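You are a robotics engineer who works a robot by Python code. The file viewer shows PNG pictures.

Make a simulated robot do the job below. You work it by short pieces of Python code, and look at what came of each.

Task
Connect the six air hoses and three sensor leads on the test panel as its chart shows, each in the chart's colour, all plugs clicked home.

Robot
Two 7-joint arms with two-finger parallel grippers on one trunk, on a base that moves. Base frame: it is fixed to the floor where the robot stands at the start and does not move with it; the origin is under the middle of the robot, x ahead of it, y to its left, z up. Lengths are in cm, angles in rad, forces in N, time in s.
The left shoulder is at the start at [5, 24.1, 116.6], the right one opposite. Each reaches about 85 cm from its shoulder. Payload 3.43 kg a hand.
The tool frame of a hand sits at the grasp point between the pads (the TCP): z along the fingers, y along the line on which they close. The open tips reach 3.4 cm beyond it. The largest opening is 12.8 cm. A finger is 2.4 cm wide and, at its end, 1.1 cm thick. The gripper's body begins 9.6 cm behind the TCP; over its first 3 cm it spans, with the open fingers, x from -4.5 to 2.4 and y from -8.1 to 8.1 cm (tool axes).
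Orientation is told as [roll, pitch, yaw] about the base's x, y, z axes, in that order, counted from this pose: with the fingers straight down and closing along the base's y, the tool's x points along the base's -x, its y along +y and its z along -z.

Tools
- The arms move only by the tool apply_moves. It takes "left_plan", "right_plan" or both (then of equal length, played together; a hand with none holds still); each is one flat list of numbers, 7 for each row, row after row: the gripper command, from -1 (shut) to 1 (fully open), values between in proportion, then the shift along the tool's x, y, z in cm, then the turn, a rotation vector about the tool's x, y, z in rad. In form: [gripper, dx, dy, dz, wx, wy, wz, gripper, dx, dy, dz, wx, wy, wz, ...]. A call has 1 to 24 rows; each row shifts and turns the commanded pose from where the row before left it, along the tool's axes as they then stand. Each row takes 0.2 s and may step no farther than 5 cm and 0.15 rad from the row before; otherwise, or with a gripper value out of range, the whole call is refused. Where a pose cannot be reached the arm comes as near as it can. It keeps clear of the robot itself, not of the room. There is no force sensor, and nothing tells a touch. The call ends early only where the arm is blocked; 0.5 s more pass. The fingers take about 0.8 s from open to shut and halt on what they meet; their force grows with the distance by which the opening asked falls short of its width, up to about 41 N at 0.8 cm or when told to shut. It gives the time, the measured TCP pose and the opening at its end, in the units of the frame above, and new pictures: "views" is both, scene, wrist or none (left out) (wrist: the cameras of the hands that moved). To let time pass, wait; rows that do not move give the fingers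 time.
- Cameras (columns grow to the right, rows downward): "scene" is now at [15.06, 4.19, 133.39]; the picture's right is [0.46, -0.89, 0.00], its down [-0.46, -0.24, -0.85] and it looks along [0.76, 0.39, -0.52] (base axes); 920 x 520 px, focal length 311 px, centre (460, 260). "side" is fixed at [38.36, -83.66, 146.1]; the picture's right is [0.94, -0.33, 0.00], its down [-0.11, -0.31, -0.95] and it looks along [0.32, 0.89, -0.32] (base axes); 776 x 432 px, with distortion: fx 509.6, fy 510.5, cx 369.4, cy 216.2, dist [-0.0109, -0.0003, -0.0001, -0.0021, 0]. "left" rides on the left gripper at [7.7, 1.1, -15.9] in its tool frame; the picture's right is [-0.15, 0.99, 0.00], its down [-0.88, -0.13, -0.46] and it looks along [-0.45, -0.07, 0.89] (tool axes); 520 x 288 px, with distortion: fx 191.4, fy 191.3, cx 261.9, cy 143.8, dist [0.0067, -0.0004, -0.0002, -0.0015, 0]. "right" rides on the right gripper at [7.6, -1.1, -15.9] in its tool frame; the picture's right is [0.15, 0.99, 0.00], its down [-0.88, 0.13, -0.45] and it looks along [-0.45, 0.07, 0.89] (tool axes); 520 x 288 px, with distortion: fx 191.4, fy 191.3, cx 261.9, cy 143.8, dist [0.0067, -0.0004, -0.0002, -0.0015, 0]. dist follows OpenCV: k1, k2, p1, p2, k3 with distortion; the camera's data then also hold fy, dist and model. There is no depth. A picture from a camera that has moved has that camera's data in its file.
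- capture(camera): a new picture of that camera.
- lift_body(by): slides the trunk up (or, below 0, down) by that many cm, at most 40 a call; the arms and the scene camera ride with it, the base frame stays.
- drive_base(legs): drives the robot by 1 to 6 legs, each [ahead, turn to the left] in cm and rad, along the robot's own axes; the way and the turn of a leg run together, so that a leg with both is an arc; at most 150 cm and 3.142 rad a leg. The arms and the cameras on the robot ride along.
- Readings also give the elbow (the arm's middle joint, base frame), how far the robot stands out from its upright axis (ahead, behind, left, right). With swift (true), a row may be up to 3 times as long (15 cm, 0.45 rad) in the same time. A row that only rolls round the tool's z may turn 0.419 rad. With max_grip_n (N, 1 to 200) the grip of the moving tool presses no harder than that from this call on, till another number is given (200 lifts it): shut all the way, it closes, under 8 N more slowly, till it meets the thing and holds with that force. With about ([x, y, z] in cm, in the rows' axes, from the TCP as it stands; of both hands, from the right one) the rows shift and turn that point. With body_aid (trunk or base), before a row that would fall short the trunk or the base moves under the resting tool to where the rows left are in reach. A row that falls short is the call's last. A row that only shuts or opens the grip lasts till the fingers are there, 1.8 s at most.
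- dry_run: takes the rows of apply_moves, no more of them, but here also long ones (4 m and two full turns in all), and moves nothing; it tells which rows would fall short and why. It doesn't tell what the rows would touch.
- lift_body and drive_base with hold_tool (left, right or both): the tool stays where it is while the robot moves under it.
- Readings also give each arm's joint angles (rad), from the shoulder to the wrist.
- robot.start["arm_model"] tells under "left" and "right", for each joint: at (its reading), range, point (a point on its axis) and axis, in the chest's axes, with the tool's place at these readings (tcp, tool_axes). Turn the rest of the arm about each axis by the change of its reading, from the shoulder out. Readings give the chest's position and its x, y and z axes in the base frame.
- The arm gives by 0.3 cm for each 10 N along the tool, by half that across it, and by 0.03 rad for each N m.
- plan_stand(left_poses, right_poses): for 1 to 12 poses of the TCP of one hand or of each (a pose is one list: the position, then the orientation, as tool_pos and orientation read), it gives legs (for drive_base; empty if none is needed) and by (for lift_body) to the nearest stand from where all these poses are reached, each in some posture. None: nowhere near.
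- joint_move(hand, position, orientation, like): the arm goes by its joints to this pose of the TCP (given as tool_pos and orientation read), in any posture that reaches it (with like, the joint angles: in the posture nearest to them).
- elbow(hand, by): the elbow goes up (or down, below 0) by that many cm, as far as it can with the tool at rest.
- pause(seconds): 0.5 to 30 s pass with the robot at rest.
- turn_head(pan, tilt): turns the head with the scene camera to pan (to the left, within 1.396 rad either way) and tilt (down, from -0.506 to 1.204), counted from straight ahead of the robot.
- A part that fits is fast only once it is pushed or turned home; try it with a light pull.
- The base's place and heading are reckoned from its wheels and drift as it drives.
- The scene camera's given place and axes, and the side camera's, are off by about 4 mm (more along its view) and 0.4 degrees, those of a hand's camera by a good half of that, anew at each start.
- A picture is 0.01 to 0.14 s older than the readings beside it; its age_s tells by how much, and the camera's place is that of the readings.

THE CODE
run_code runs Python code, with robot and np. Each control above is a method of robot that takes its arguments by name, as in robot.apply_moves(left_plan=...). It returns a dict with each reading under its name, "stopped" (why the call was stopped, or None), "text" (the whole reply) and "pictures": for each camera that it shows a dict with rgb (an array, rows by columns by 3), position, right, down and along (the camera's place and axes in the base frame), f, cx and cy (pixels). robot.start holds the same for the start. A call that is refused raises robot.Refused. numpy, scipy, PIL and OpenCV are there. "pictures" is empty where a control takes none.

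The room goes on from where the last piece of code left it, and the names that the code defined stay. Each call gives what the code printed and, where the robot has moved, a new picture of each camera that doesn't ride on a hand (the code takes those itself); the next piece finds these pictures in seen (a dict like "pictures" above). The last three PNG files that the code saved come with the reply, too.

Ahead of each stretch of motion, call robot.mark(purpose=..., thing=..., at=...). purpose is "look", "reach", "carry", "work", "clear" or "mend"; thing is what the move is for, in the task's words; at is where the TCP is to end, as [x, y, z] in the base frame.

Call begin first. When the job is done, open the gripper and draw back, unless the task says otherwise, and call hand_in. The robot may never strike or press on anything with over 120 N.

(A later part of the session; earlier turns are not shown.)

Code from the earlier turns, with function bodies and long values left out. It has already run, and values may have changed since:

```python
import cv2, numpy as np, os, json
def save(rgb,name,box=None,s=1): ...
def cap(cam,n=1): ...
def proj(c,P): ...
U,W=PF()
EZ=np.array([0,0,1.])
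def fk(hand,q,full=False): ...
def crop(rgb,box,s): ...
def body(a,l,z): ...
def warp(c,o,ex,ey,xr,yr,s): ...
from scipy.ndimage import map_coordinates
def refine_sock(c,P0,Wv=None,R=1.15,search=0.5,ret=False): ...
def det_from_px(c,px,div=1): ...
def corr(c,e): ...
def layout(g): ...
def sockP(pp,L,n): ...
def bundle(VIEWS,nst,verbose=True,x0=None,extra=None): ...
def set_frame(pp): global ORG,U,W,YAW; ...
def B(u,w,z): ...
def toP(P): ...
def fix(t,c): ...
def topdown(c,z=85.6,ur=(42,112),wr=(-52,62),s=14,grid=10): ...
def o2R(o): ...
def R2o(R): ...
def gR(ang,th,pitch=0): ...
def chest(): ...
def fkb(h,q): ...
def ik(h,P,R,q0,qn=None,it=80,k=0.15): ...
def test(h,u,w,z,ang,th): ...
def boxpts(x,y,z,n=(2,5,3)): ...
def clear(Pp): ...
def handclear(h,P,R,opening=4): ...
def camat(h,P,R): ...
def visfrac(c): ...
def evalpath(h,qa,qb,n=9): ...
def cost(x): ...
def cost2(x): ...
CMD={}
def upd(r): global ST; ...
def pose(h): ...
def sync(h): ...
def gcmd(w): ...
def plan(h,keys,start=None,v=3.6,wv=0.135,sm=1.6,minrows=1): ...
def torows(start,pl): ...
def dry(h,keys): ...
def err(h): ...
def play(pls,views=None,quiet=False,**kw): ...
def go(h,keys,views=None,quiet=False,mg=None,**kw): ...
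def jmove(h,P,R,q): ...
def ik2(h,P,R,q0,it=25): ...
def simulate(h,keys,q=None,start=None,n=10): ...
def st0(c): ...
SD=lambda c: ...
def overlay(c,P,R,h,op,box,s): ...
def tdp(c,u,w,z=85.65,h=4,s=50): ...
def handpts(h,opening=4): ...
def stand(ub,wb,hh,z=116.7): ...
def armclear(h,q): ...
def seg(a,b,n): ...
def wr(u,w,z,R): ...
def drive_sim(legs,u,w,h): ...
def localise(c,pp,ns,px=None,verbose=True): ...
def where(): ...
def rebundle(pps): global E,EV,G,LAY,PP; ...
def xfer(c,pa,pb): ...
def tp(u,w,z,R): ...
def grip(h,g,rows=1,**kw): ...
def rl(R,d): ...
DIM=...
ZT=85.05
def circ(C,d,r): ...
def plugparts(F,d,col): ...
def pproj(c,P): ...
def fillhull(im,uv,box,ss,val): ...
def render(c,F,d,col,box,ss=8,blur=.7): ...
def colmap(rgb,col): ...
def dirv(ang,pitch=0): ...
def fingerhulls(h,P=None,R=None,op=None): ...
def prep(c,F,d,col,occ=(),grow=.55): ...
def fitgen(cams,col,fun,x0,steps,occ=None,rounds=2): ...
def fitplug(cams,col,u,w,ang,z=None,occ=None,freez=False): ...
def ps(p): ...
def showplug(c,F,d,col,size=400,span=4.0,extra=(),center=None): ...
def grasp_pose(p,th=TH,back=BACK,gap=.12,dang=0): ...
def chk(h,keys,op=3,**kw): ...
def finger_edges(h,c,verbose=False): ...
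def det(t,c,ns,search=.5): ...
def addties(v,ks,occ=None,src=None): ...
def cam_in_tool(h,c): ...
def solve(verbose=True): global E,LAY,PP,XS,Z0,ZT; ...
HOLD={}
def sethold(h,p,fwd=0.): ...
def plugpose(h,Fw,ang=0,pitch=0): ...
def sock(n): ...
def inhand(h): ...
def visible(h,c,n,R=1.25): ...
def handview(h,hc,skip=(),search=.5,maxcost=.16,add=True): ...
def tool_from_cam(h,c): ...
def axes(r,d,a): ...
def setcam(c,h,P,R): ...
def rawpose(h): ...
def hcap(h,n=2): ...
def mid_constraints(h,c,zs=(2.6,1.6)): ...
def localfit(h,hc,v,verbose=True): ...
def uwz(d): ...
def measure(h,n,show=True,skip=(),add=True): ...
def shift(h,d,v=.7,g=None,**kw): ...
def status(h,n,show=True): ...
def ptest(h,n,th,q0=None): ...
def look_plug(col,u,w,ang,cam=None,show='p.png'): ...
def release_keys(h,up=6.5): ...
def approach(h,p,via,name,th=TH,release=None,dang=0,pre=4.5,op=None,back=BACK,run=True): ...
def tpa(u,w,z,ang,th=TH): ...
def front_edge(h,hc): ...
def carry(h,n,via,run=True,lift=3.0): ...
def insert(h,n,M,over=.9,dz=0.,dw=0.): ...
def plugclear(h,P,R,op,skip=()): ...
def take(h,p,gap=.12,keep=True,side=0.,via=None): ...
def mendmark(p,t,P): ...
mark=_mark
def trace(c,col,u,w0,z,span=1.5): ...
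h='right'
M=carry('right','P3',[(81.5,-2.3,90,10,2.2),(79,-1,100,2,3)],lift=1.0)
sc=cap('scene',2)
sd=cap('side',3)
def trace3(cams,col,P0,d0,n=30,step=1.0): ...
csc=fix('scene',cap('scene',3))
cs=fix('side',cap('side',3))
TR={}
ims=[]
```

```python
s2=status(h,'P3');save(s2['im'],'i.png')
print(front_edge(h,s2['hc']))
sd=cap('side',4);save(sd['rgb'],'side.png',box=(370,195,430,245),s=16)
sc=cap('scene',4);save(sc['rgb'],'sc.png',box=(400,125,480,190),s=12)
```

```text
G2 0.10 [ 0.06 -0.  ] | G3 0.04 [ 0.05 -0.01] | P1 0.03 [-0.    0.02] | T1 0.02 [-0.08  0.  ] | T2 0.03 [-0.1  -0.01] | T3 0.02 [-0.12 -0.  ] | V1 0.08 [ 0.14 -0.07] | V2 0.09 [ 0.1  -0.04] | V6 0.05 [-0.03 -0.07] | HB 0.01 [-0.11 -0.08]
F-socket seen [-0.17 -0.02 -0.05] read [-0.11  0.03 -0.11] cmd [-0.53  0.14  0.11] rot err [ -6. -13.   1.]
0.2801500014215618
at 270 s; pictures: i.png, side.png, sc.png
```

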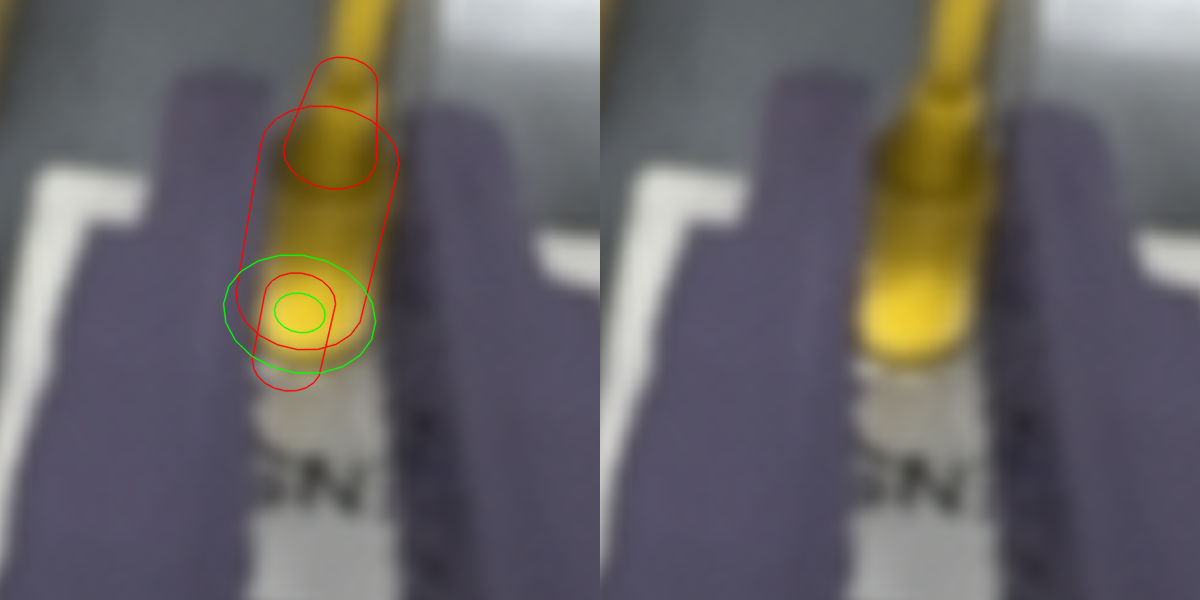

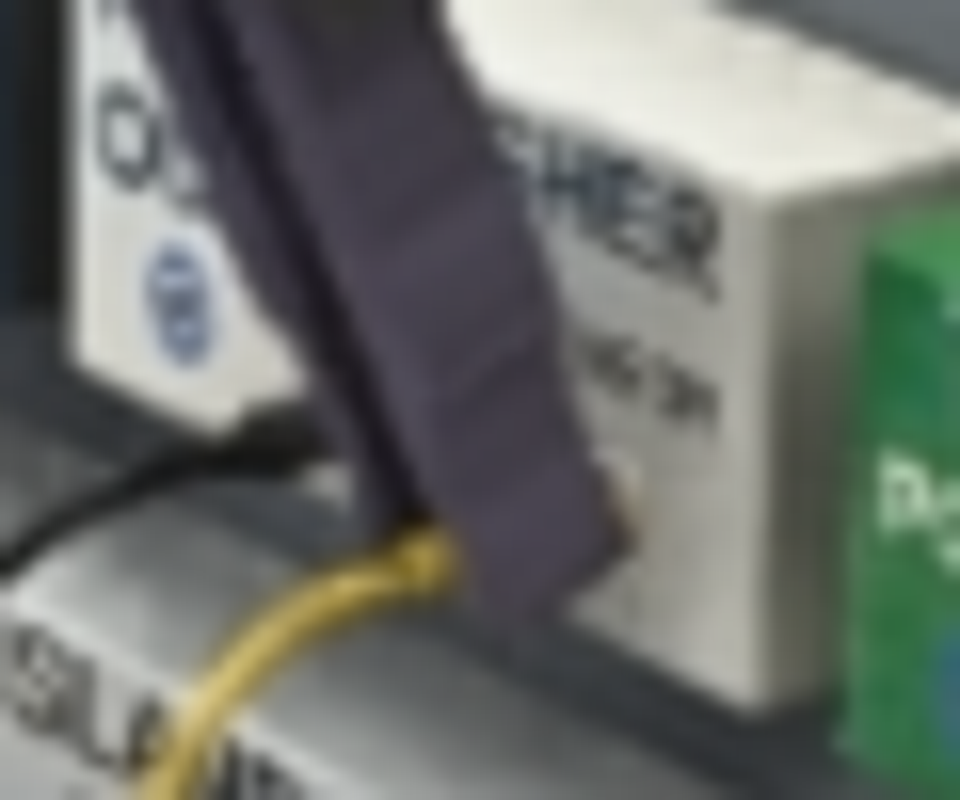

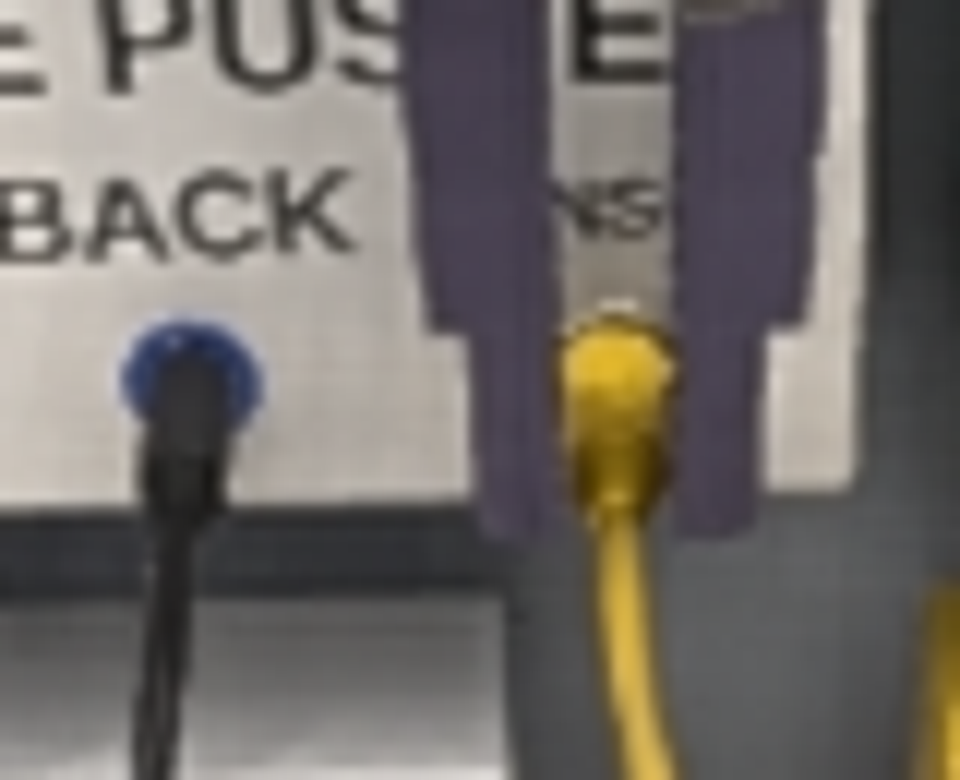

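```python
mark('work','yellow sensor lead',plugpose(h,sock('P3'))[0])
shift(h,U*1.7,.6,quiet=True);s1=status(h,'P3')
shift(h,-U*1.35,.8,quiet=True);s2=status(h,'P3')
save(np.vstack([s1['im'],s2['im']]),'i.png')
```

```text
G2 0.13 [0.08 0.12] | G3 0.05 [0.1  0.08] | P1 0.03 [0.07 0.09] | T1 0.02 [0.02 0.01] | T2 0.04 [ 0.01 -0.  ] | T3 0.02 [-0.03 -0.02] | V1 0.11 [0.1  0.15] | V2 0.11 [0.09 0.15] | V6 0.06 [0.09 0.02] | HB 0.02 [ 0.03 -0.03]
F-socket seen [-0.03 -0.02 -0.03] read [ 0.02 -0.07 -0.11] cmd [1.17 0.14 0.11] rot err [ 1. 20. -4.]
G2 0.11 [-0.    0.04] | G3 0.04 [0.01 0.04] | P1 0.03 [-0.01  0.07] | T1 0.02 [-0.02  0.05] | T2 0.04 [-0.01  0.05] | T3 0.02 [-0.02  0.05] | V1 0.09 [0.05 0.05] | V2 0.08 [0.05 0.03] | V6 0.05 [-0.02  0.04] | HB 0.01 [-0.04  0.01]
F-socket seen [-0.03 -0.02 -0.05] read [-0.02 -0.01 -0.1 ] cmd [-0.18  0.14  0.11] rot err [-5. -3.  1.]
at 272 s; pictures: scene, side, i.png
```

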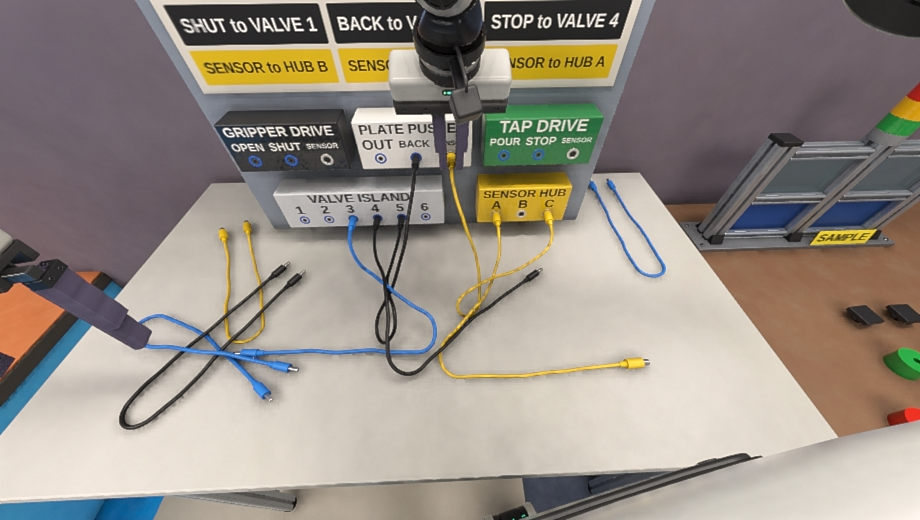

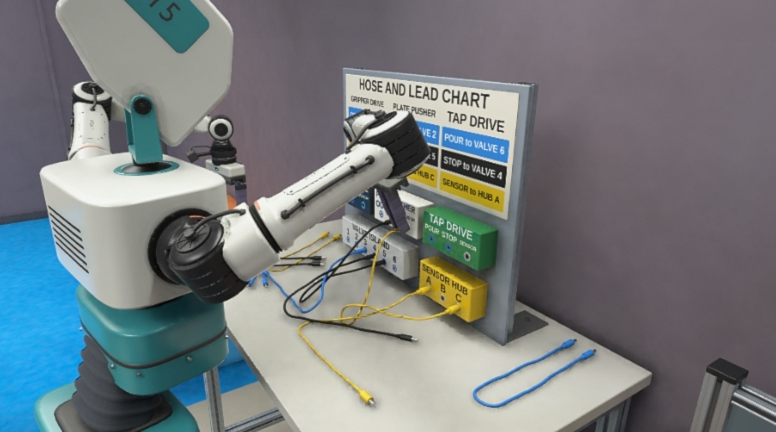

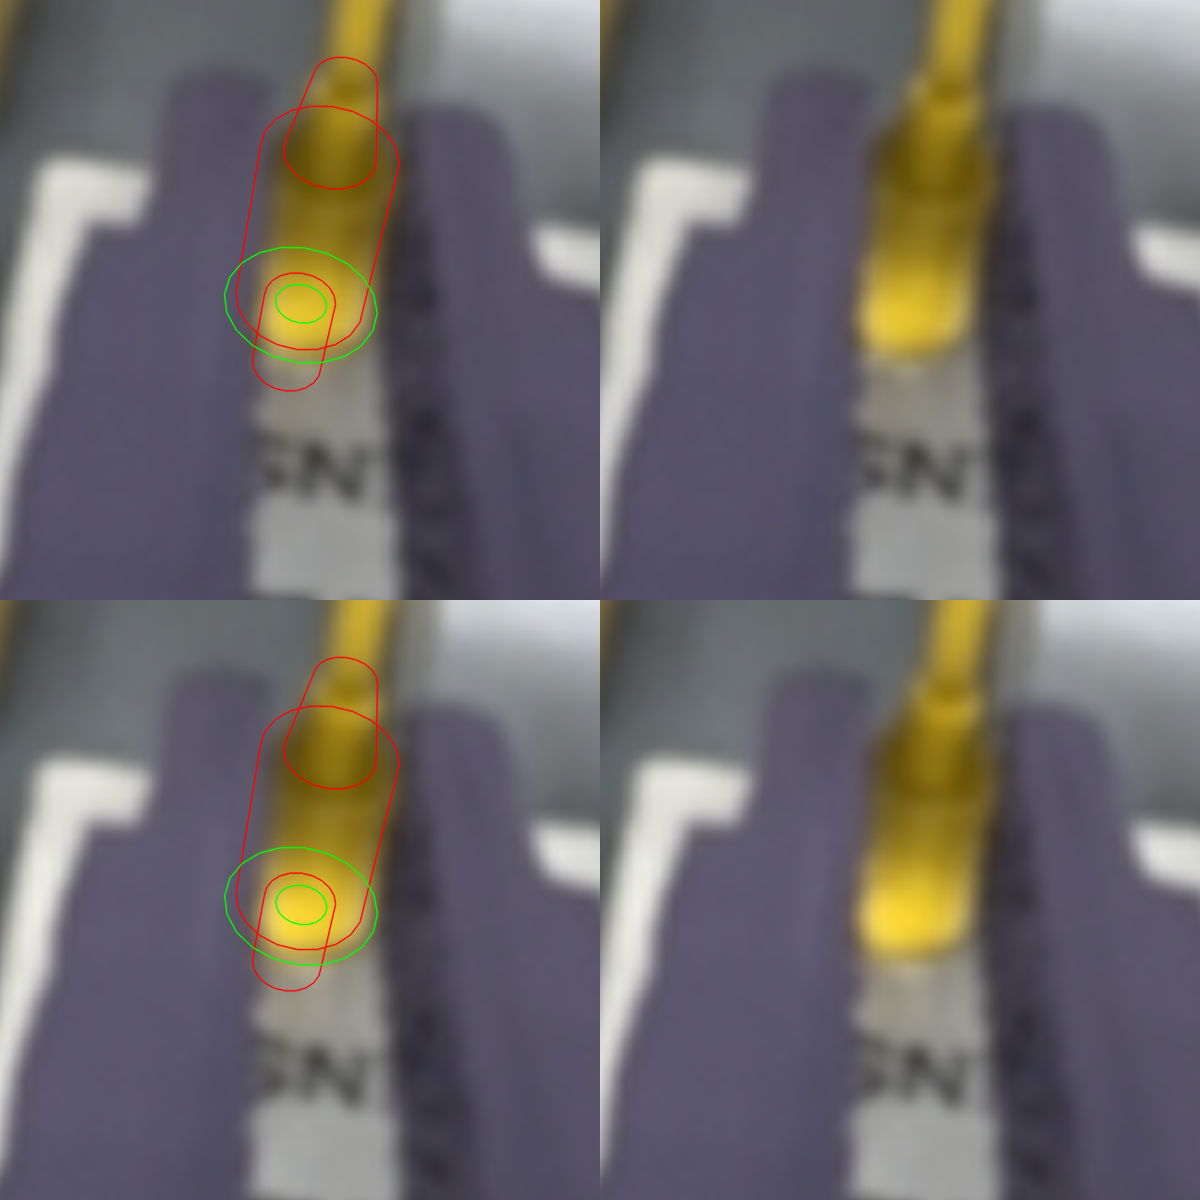

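```python
csc=fix('scene',cap('scene',3));cs=fix('side',cap('side',3))
p=fitplug([csc,cs],'b',103.3,-34.8,0);print(ps(p));po=fitplug([csc,cs],'b',103.4,-39.4,0);print(ps(po))
save(np.hstack([showplug(c,q['F'],q['d'],'b',400,5) for q in (p,po) for c in (csc,cs)]),'p.png')
via=[tpa(77,-9,110,0,28),tpa(80,-33,105,6,38),tpa(93,-37,95,8,40)]
approach(h,p,via,'blue air hose',th=40,release='yellow sensor lead',dang=8,back=1.25,run=False)
Pg,Rg=grasp_pose(p,40,1.25,dang=8);print(handclear(h,Pg,Rg,2.8))
q=None
for k in via+[(Pg,Rg)]:
    q,mm,em=simulate(h,[k],q,None if q is None else fkb(h,q)[:2]);print(q,'%.2f %.2f arm %.1f'%(mm,em,armclear(h,q)),toP(fkb(h,q)[2][3]))
```

```text
b u=103.08 w=-35.17 z=85.52 ang=3.5 score=0.686
b u=103.15 w=-39.85 z=85.52 ang=5.2 score=0.674
rows 22 clear 0.9 q [ 1.78  1.12 -2.1   1.3   1.6  -0.58  0.24] margin 0.31 err 0.00
3.530328403505493
[ 2.34  0.71 -1.89  1.97  1.69 -1.47  1.4 ] 0.54 0.00 arm 22.2 [ 56.85 -38.13 133.16]
[ 2.4   1.62 -2.02  2.17  1.35 -1.38  0.67] 0.31 0.00 arm 24.0 [ 42.42 -53.7  116.19]
[ 2.03  1.38 -2.12  1.68  1.34 -0.81  0.48] 0.38 0.00 arm 14.8 [ 48.45 -51.45 118.9 ]
[ 1.64  0.99 -2.06  1.1   1.73 -0.51  0.12] 0.44 0.00 arm 7.8 [ 58.3  -44.15 116.78]
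at 272 s; pictures: scene, side, p.png
```

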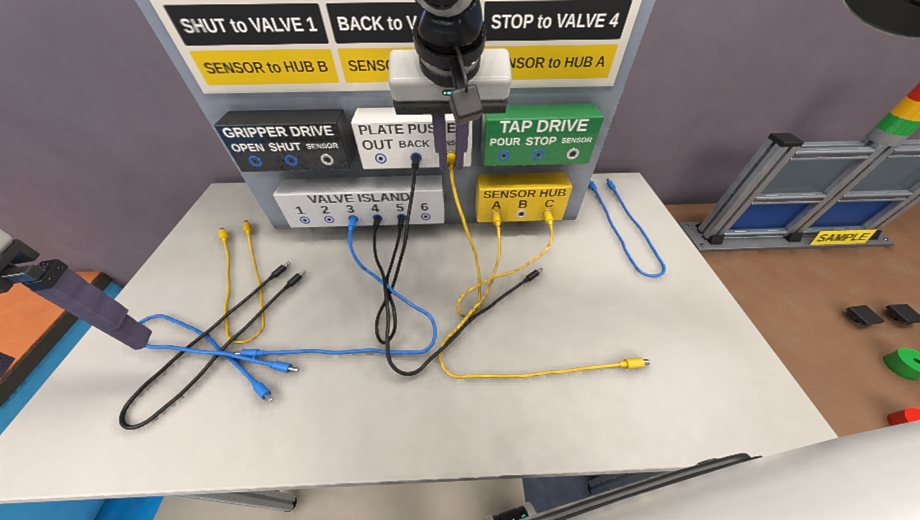

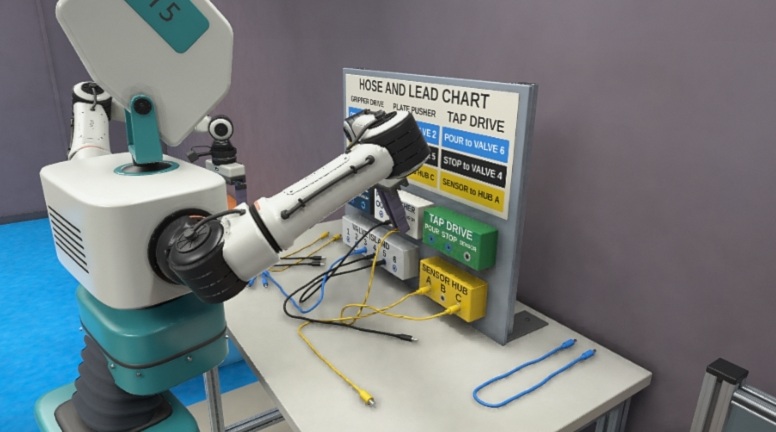

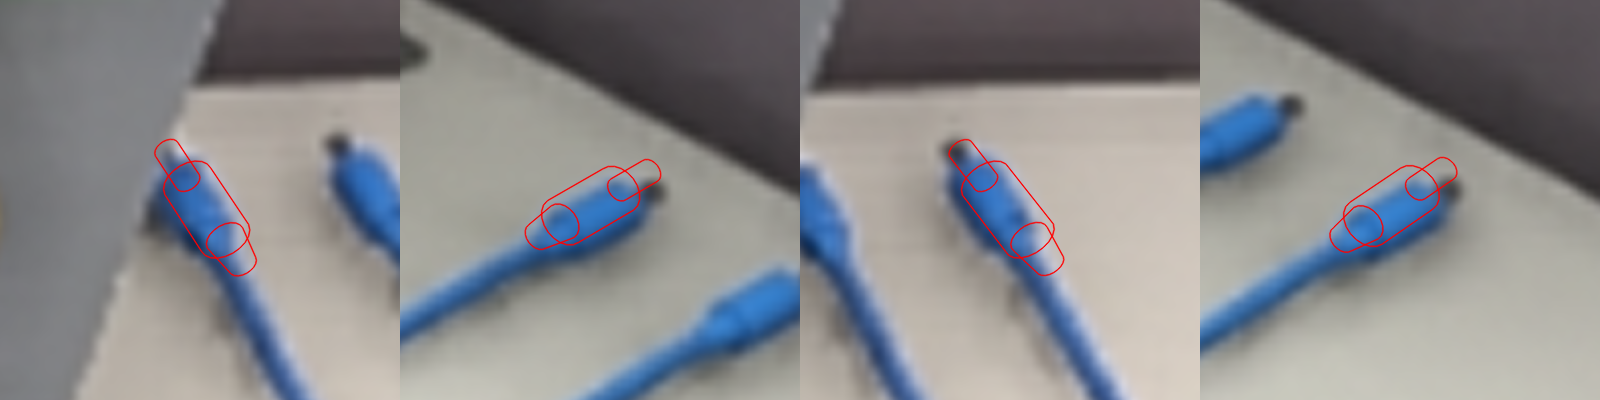

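```python
p=fitplug([csc],'b',103.3,-34.8,0);print(ps(p));p['F']=p['F']-p['d']*1.2+dirv(0)*1.2;p['ang']=0;p['d']=dirv(0)
pb=approach(h,p,via,'blue air hose',th=39,release='yellow sensor lead',dang=6,back=1.25,pre=5)
```

```text
b u=103.17 w=-34.86 z=85.52 ang=0.2 score=0.970
rows 22 clear 0.9 q [ 1.81  1.09 -2.11  1.35  1.44 -0.64  0.49] margin 0.31 err 0.00
right t=277.6 tcp [ 97.58 -35.56  92.21] err [-0.28 -0.15 -0.12] [ 0. -0. -1.] w 2.86 q [ 1.8   1.1  -2.1   1.35  1.44 -0.64  0.49] chest z 116.41
hand  b u=103.20 w=-34.79 z=85.52 ang=1.2 score=0.992 diff [0.03 0.1  0.  ]
at 278 s; pictures: scene, side, p.png
```

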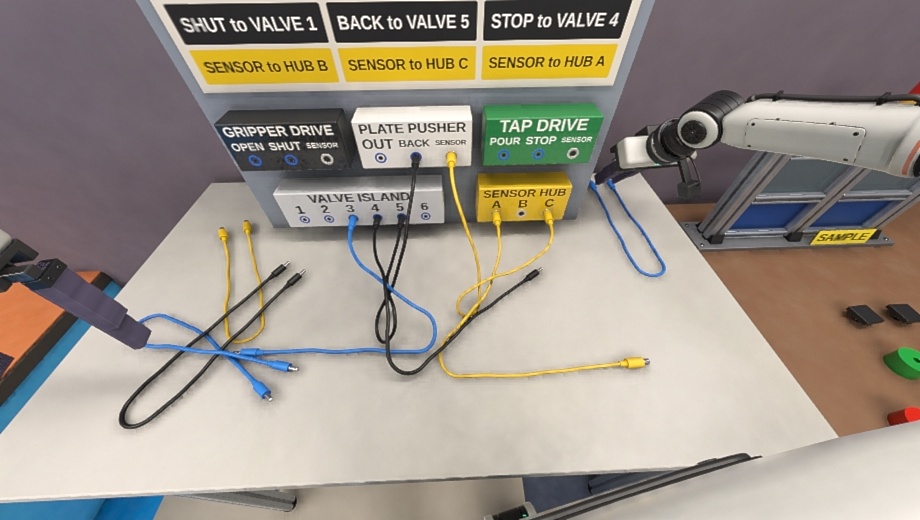

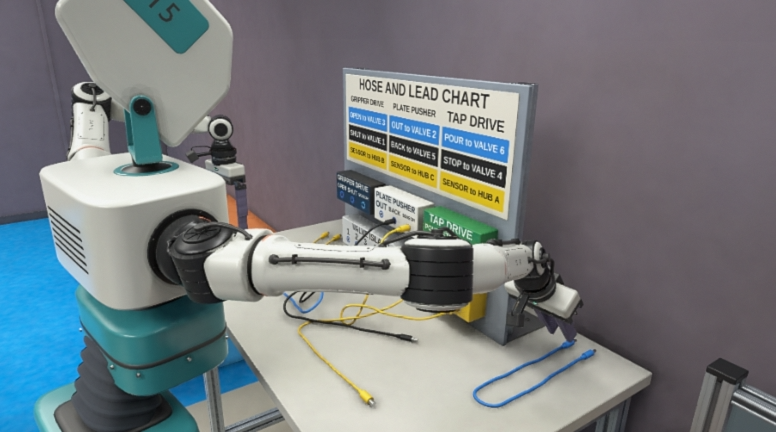

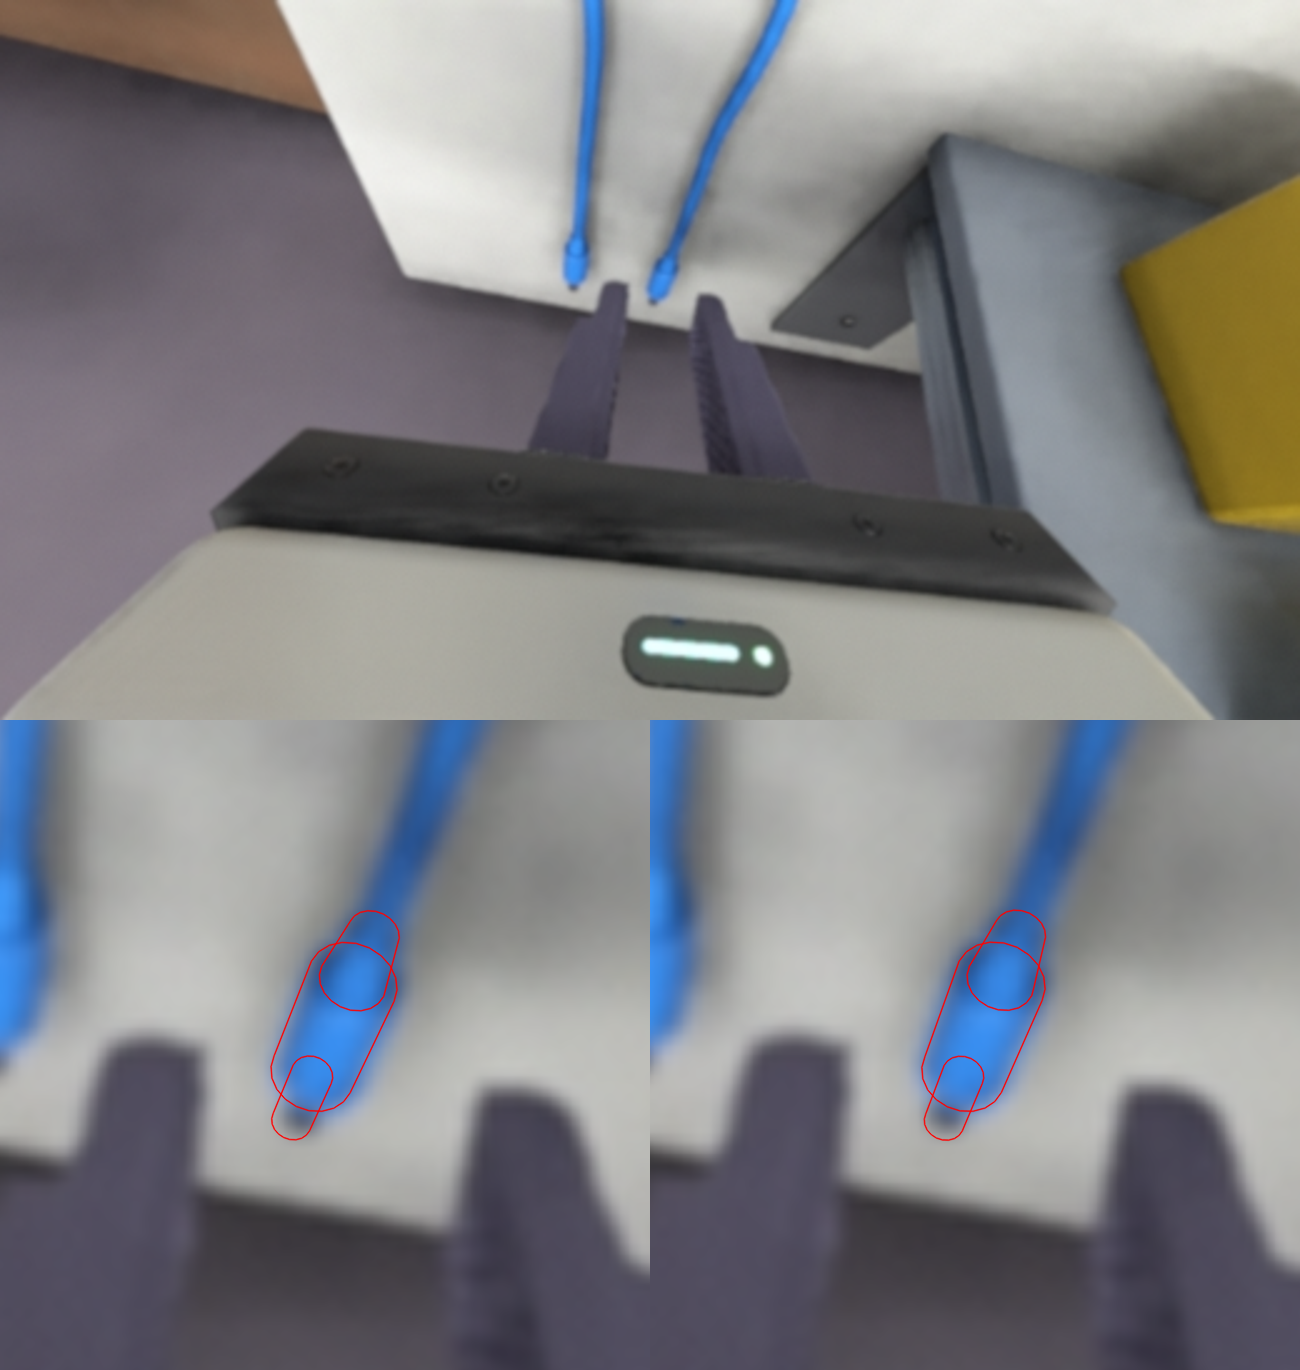

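```python
pb['back']=1.12;pb['dang']=4
ok=take(h,pb,gap=.06);print(ok)
```

```text
height error before closing 0.04
right t=279.6 tcp [101.1  -35.09  88.38] err [-0.05 -0.11 -0.  ] [ 1. -0.  0.] w 1.16 q [ 1.64  0.96 -2.06  1.12  1.53 -0.56  0.41] chest z 116.52
hold [-0.75  0.    4.29] front edge 0.14 height error 0.02
True
at 280 s; pictures: scene, side, g.png
```

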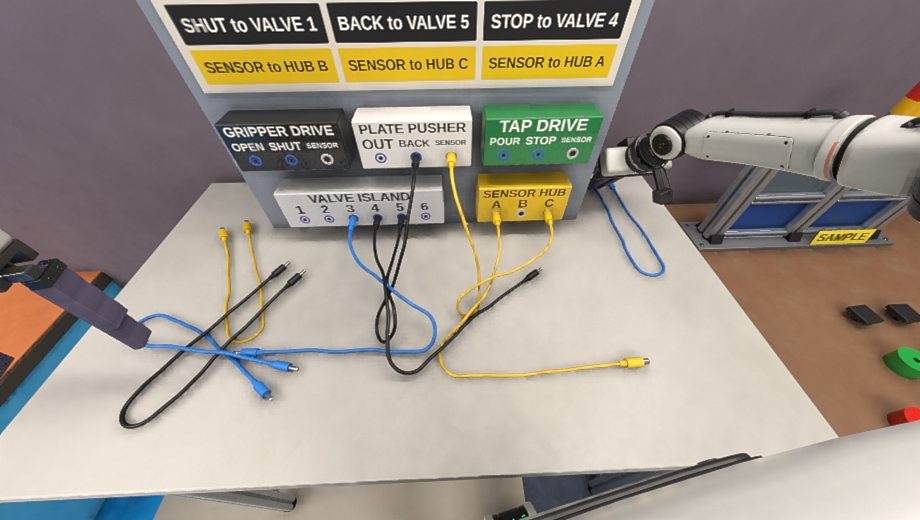

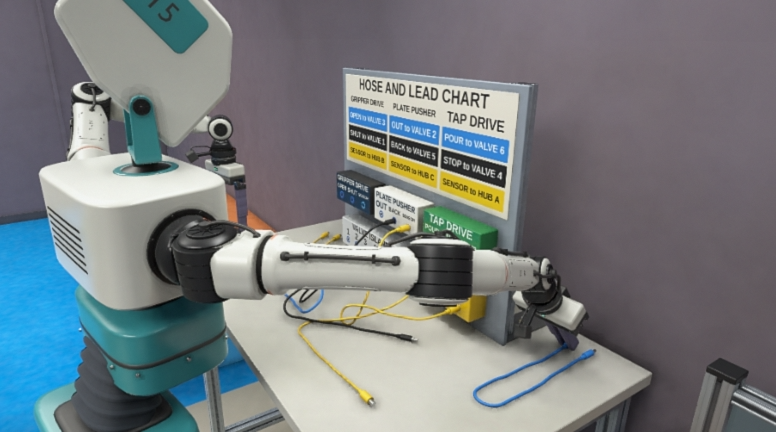

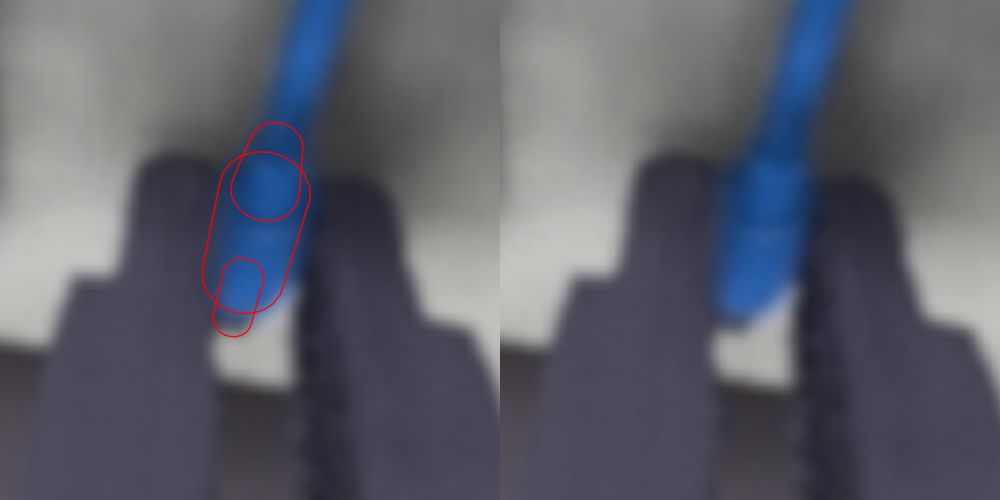

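```python
def carry(h,n,via,run=True,lift=3.0,off=0.,pre=3.5):
    P,R=CMD[h];pl_=DIM[HOLD[h]['col']]['pl'];k=plugpose(h,sock(n)-U*(pl_+1.0))
    keys=[(P+EZ*lift,R,None,2)]+[(*plugpose(h,B(*v[:3]),v[3]),None,*v[4:]) for v in via]+[(k[0]-U*pre+EZ*.3+W*off,k[1],None,3),(*k,None,2)]
    print('plugs',min(plugclear(h,p,R,1.3) for p,R,_ in plan(h,keys)),'at the end',plugclear(h,*plugpose(h,sock(n)),1.3))
    if not chk(h,keys,1.3) or not run: return None
    mark('carry',HOLD[h]['name'],plugpose(h,sock(n))[0]);go(h,keys);return measure(h,n)
via=[(98,-36.5,96,6),(88,-37,105,6),(76,-34,110,6),(72.5,-17,110,8),(71.5,0,108,6),(74,2.8,96.5,3,3)]
carry(h,'V6',via,run=False,off=-1.4,pre=2.5)
q=None
for v in via:
    k=plugpose(h,B(*v[:3]),v[3]);q,mm,em=simulate(h,[k],q,None if q is None else fkb(h,q)[:2]);print(q,'%.2f %.2f arm %.1f'%(mm,em,armclear(h,q)),toP(fkb(h,q)[2][3]),toP(fkb(h,q)[2][5]))
```

```text
plugs (2.2, 'V5') at the end (1.5, 'P2')
rows 32 clear 2.2 q [ 1.88  0.22 -2.05  1.74  1.1  -1.25  1.88] margin 0.08 err 0.00
[ 1.95  1.23 -2.05  1.5   1.42 -0.83  0.45] 0.49 0.00 arm 11.2 [ 51.96 -49.23 120.12] [ 79.88 -38.42 117.21]
[ 2.22  1.51 -1.93  1.87  1.38 -1.22  0.49] 0.52 0.00 arm 19.6 [ 44.55 -53.02 118.19] [ 69.88 -38.92 126.21]
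[ 2.39  1.69 -1.74  2.25  1.48 -1.59  0.64] 0.27 0.00 arm 29.8 [ 40.29 -54.09 114.94] [ 57.88 -35.92 131.21]
[ 2.36  1.18 -1.74  2.44  1.53 -1.54  1.31] 0.08 0.00 arm 32.0 [ 50.23 -48.85 125.92] [ 54.46 -19.55 131.21]
[ 2.26  0.47 -1.74  2.2   1.49 -1.5   1.82] 0.08 0.00 arm 27.5 [ 59.2  -30.97 134.33] [ 53.38  -1.91 129.21]
[ 2.03  0.29 -1.94  2.13  1.19 -1.42  2.05] 0.31 0.00 arm 23.4 [ 63.13 -24.93 129.29] [ 55.8    1.84 117.71]
at 280 s; pictures: scene, side
```

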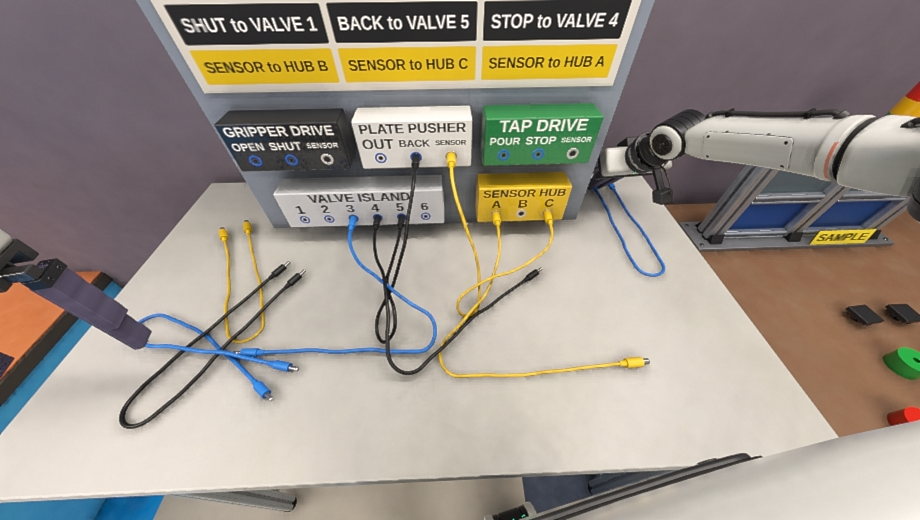

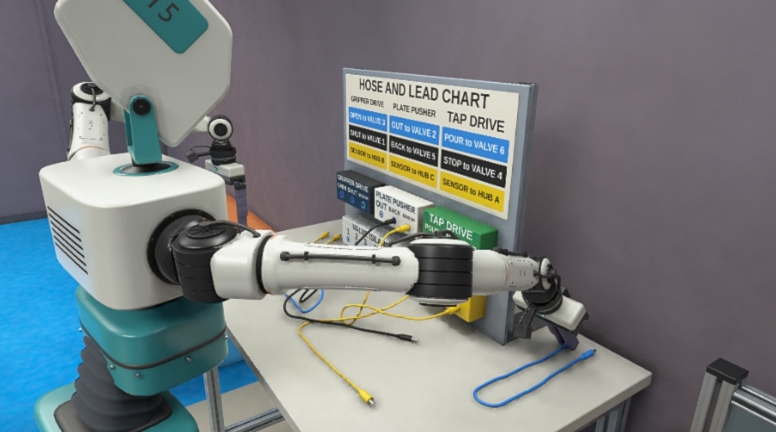

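```python
def carry(h,n,via,run=True,lift=3.0,off=0.,pre=3.5,pitch=None):
    P,R=CMD[h];pl_=DIM[HOLD[h]['col']]['pl'];k=plugpose(h,sock(n)-U*(pl_+1.0));pitch=pitch or [0]*len(via)
    keys=[(P+EZ*lift,R,None,2)]+[(*plugpose(h,B(*v[:3]),v[3],pt),None,*v[4:]) for v,pt in zip(via,pitch)]+[(k[0]-U*pre+EZ*.3+W*off,k[1],None,3),(*k,None,2)]
    print('plugs',min(plugclear(h,p,R,1.3) for p,R,_ in plan(h,keys)),'at the end',plugclear(h,*plugpose(h,sock(n)),1.3))
    if not chk(h,keys,1.3) or not run: return None
    mark('carry',HOLD[h]['name'],plugpose(h,sock(n))[0]);go(h,keys);return measure(h,n)
via=[(98,-36.5,96,6),(86,-37,105,6),(72,-35,110,6),(70,-18,110,8),(70.5,0,108,6),(74,2.8,96.5,3,3)]
M=carry(h,'V6',via,off=-1.4,pre=2.5,pitch=[0,-3,-12,-14,-10,0])
sc=cap('scene',2);csc=fix('scene',sc);save(topdown(csc),'top.png')
sd=cap('side',3);save(sd['rgb'],'side.png',box=(270,190,510,420),s=5)
```

```text
plugs (2.2, 'V5') at the end (1.5, 'P2')
rows 33 clear 2.2 q [ 1.94  0.19 -2.12  1.74  1.14 -1.19  1.91] margin 0.19 err 0.00
right t=287.2 tcp [80.4   4.85 94.19] err [-0.32 -0.15 -0.17] [ 3. -0. -2.] w 1.16 q [ 1.93  0.2  -2.11  1.76  1.13 -1.21  1.92] chest z 116.57
V1 0.02 [0.04 0.11] | V2 0.02 [0.01 0.1 ] | HB 0.01 [-0.01  0.08]
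local [-0.03  0.06 -0.06 -0.91  0.8   0.56] res px 0.07
tip-socket [-1.25 -0.15 -0.  ] dir [1. 0. 0.] | by readings [-1.23 -0.14 -0.1 ] | by cmd [-1.  0.  0.]
at 287 s; pictures: scene, side, m.png, top.png, side.png
```

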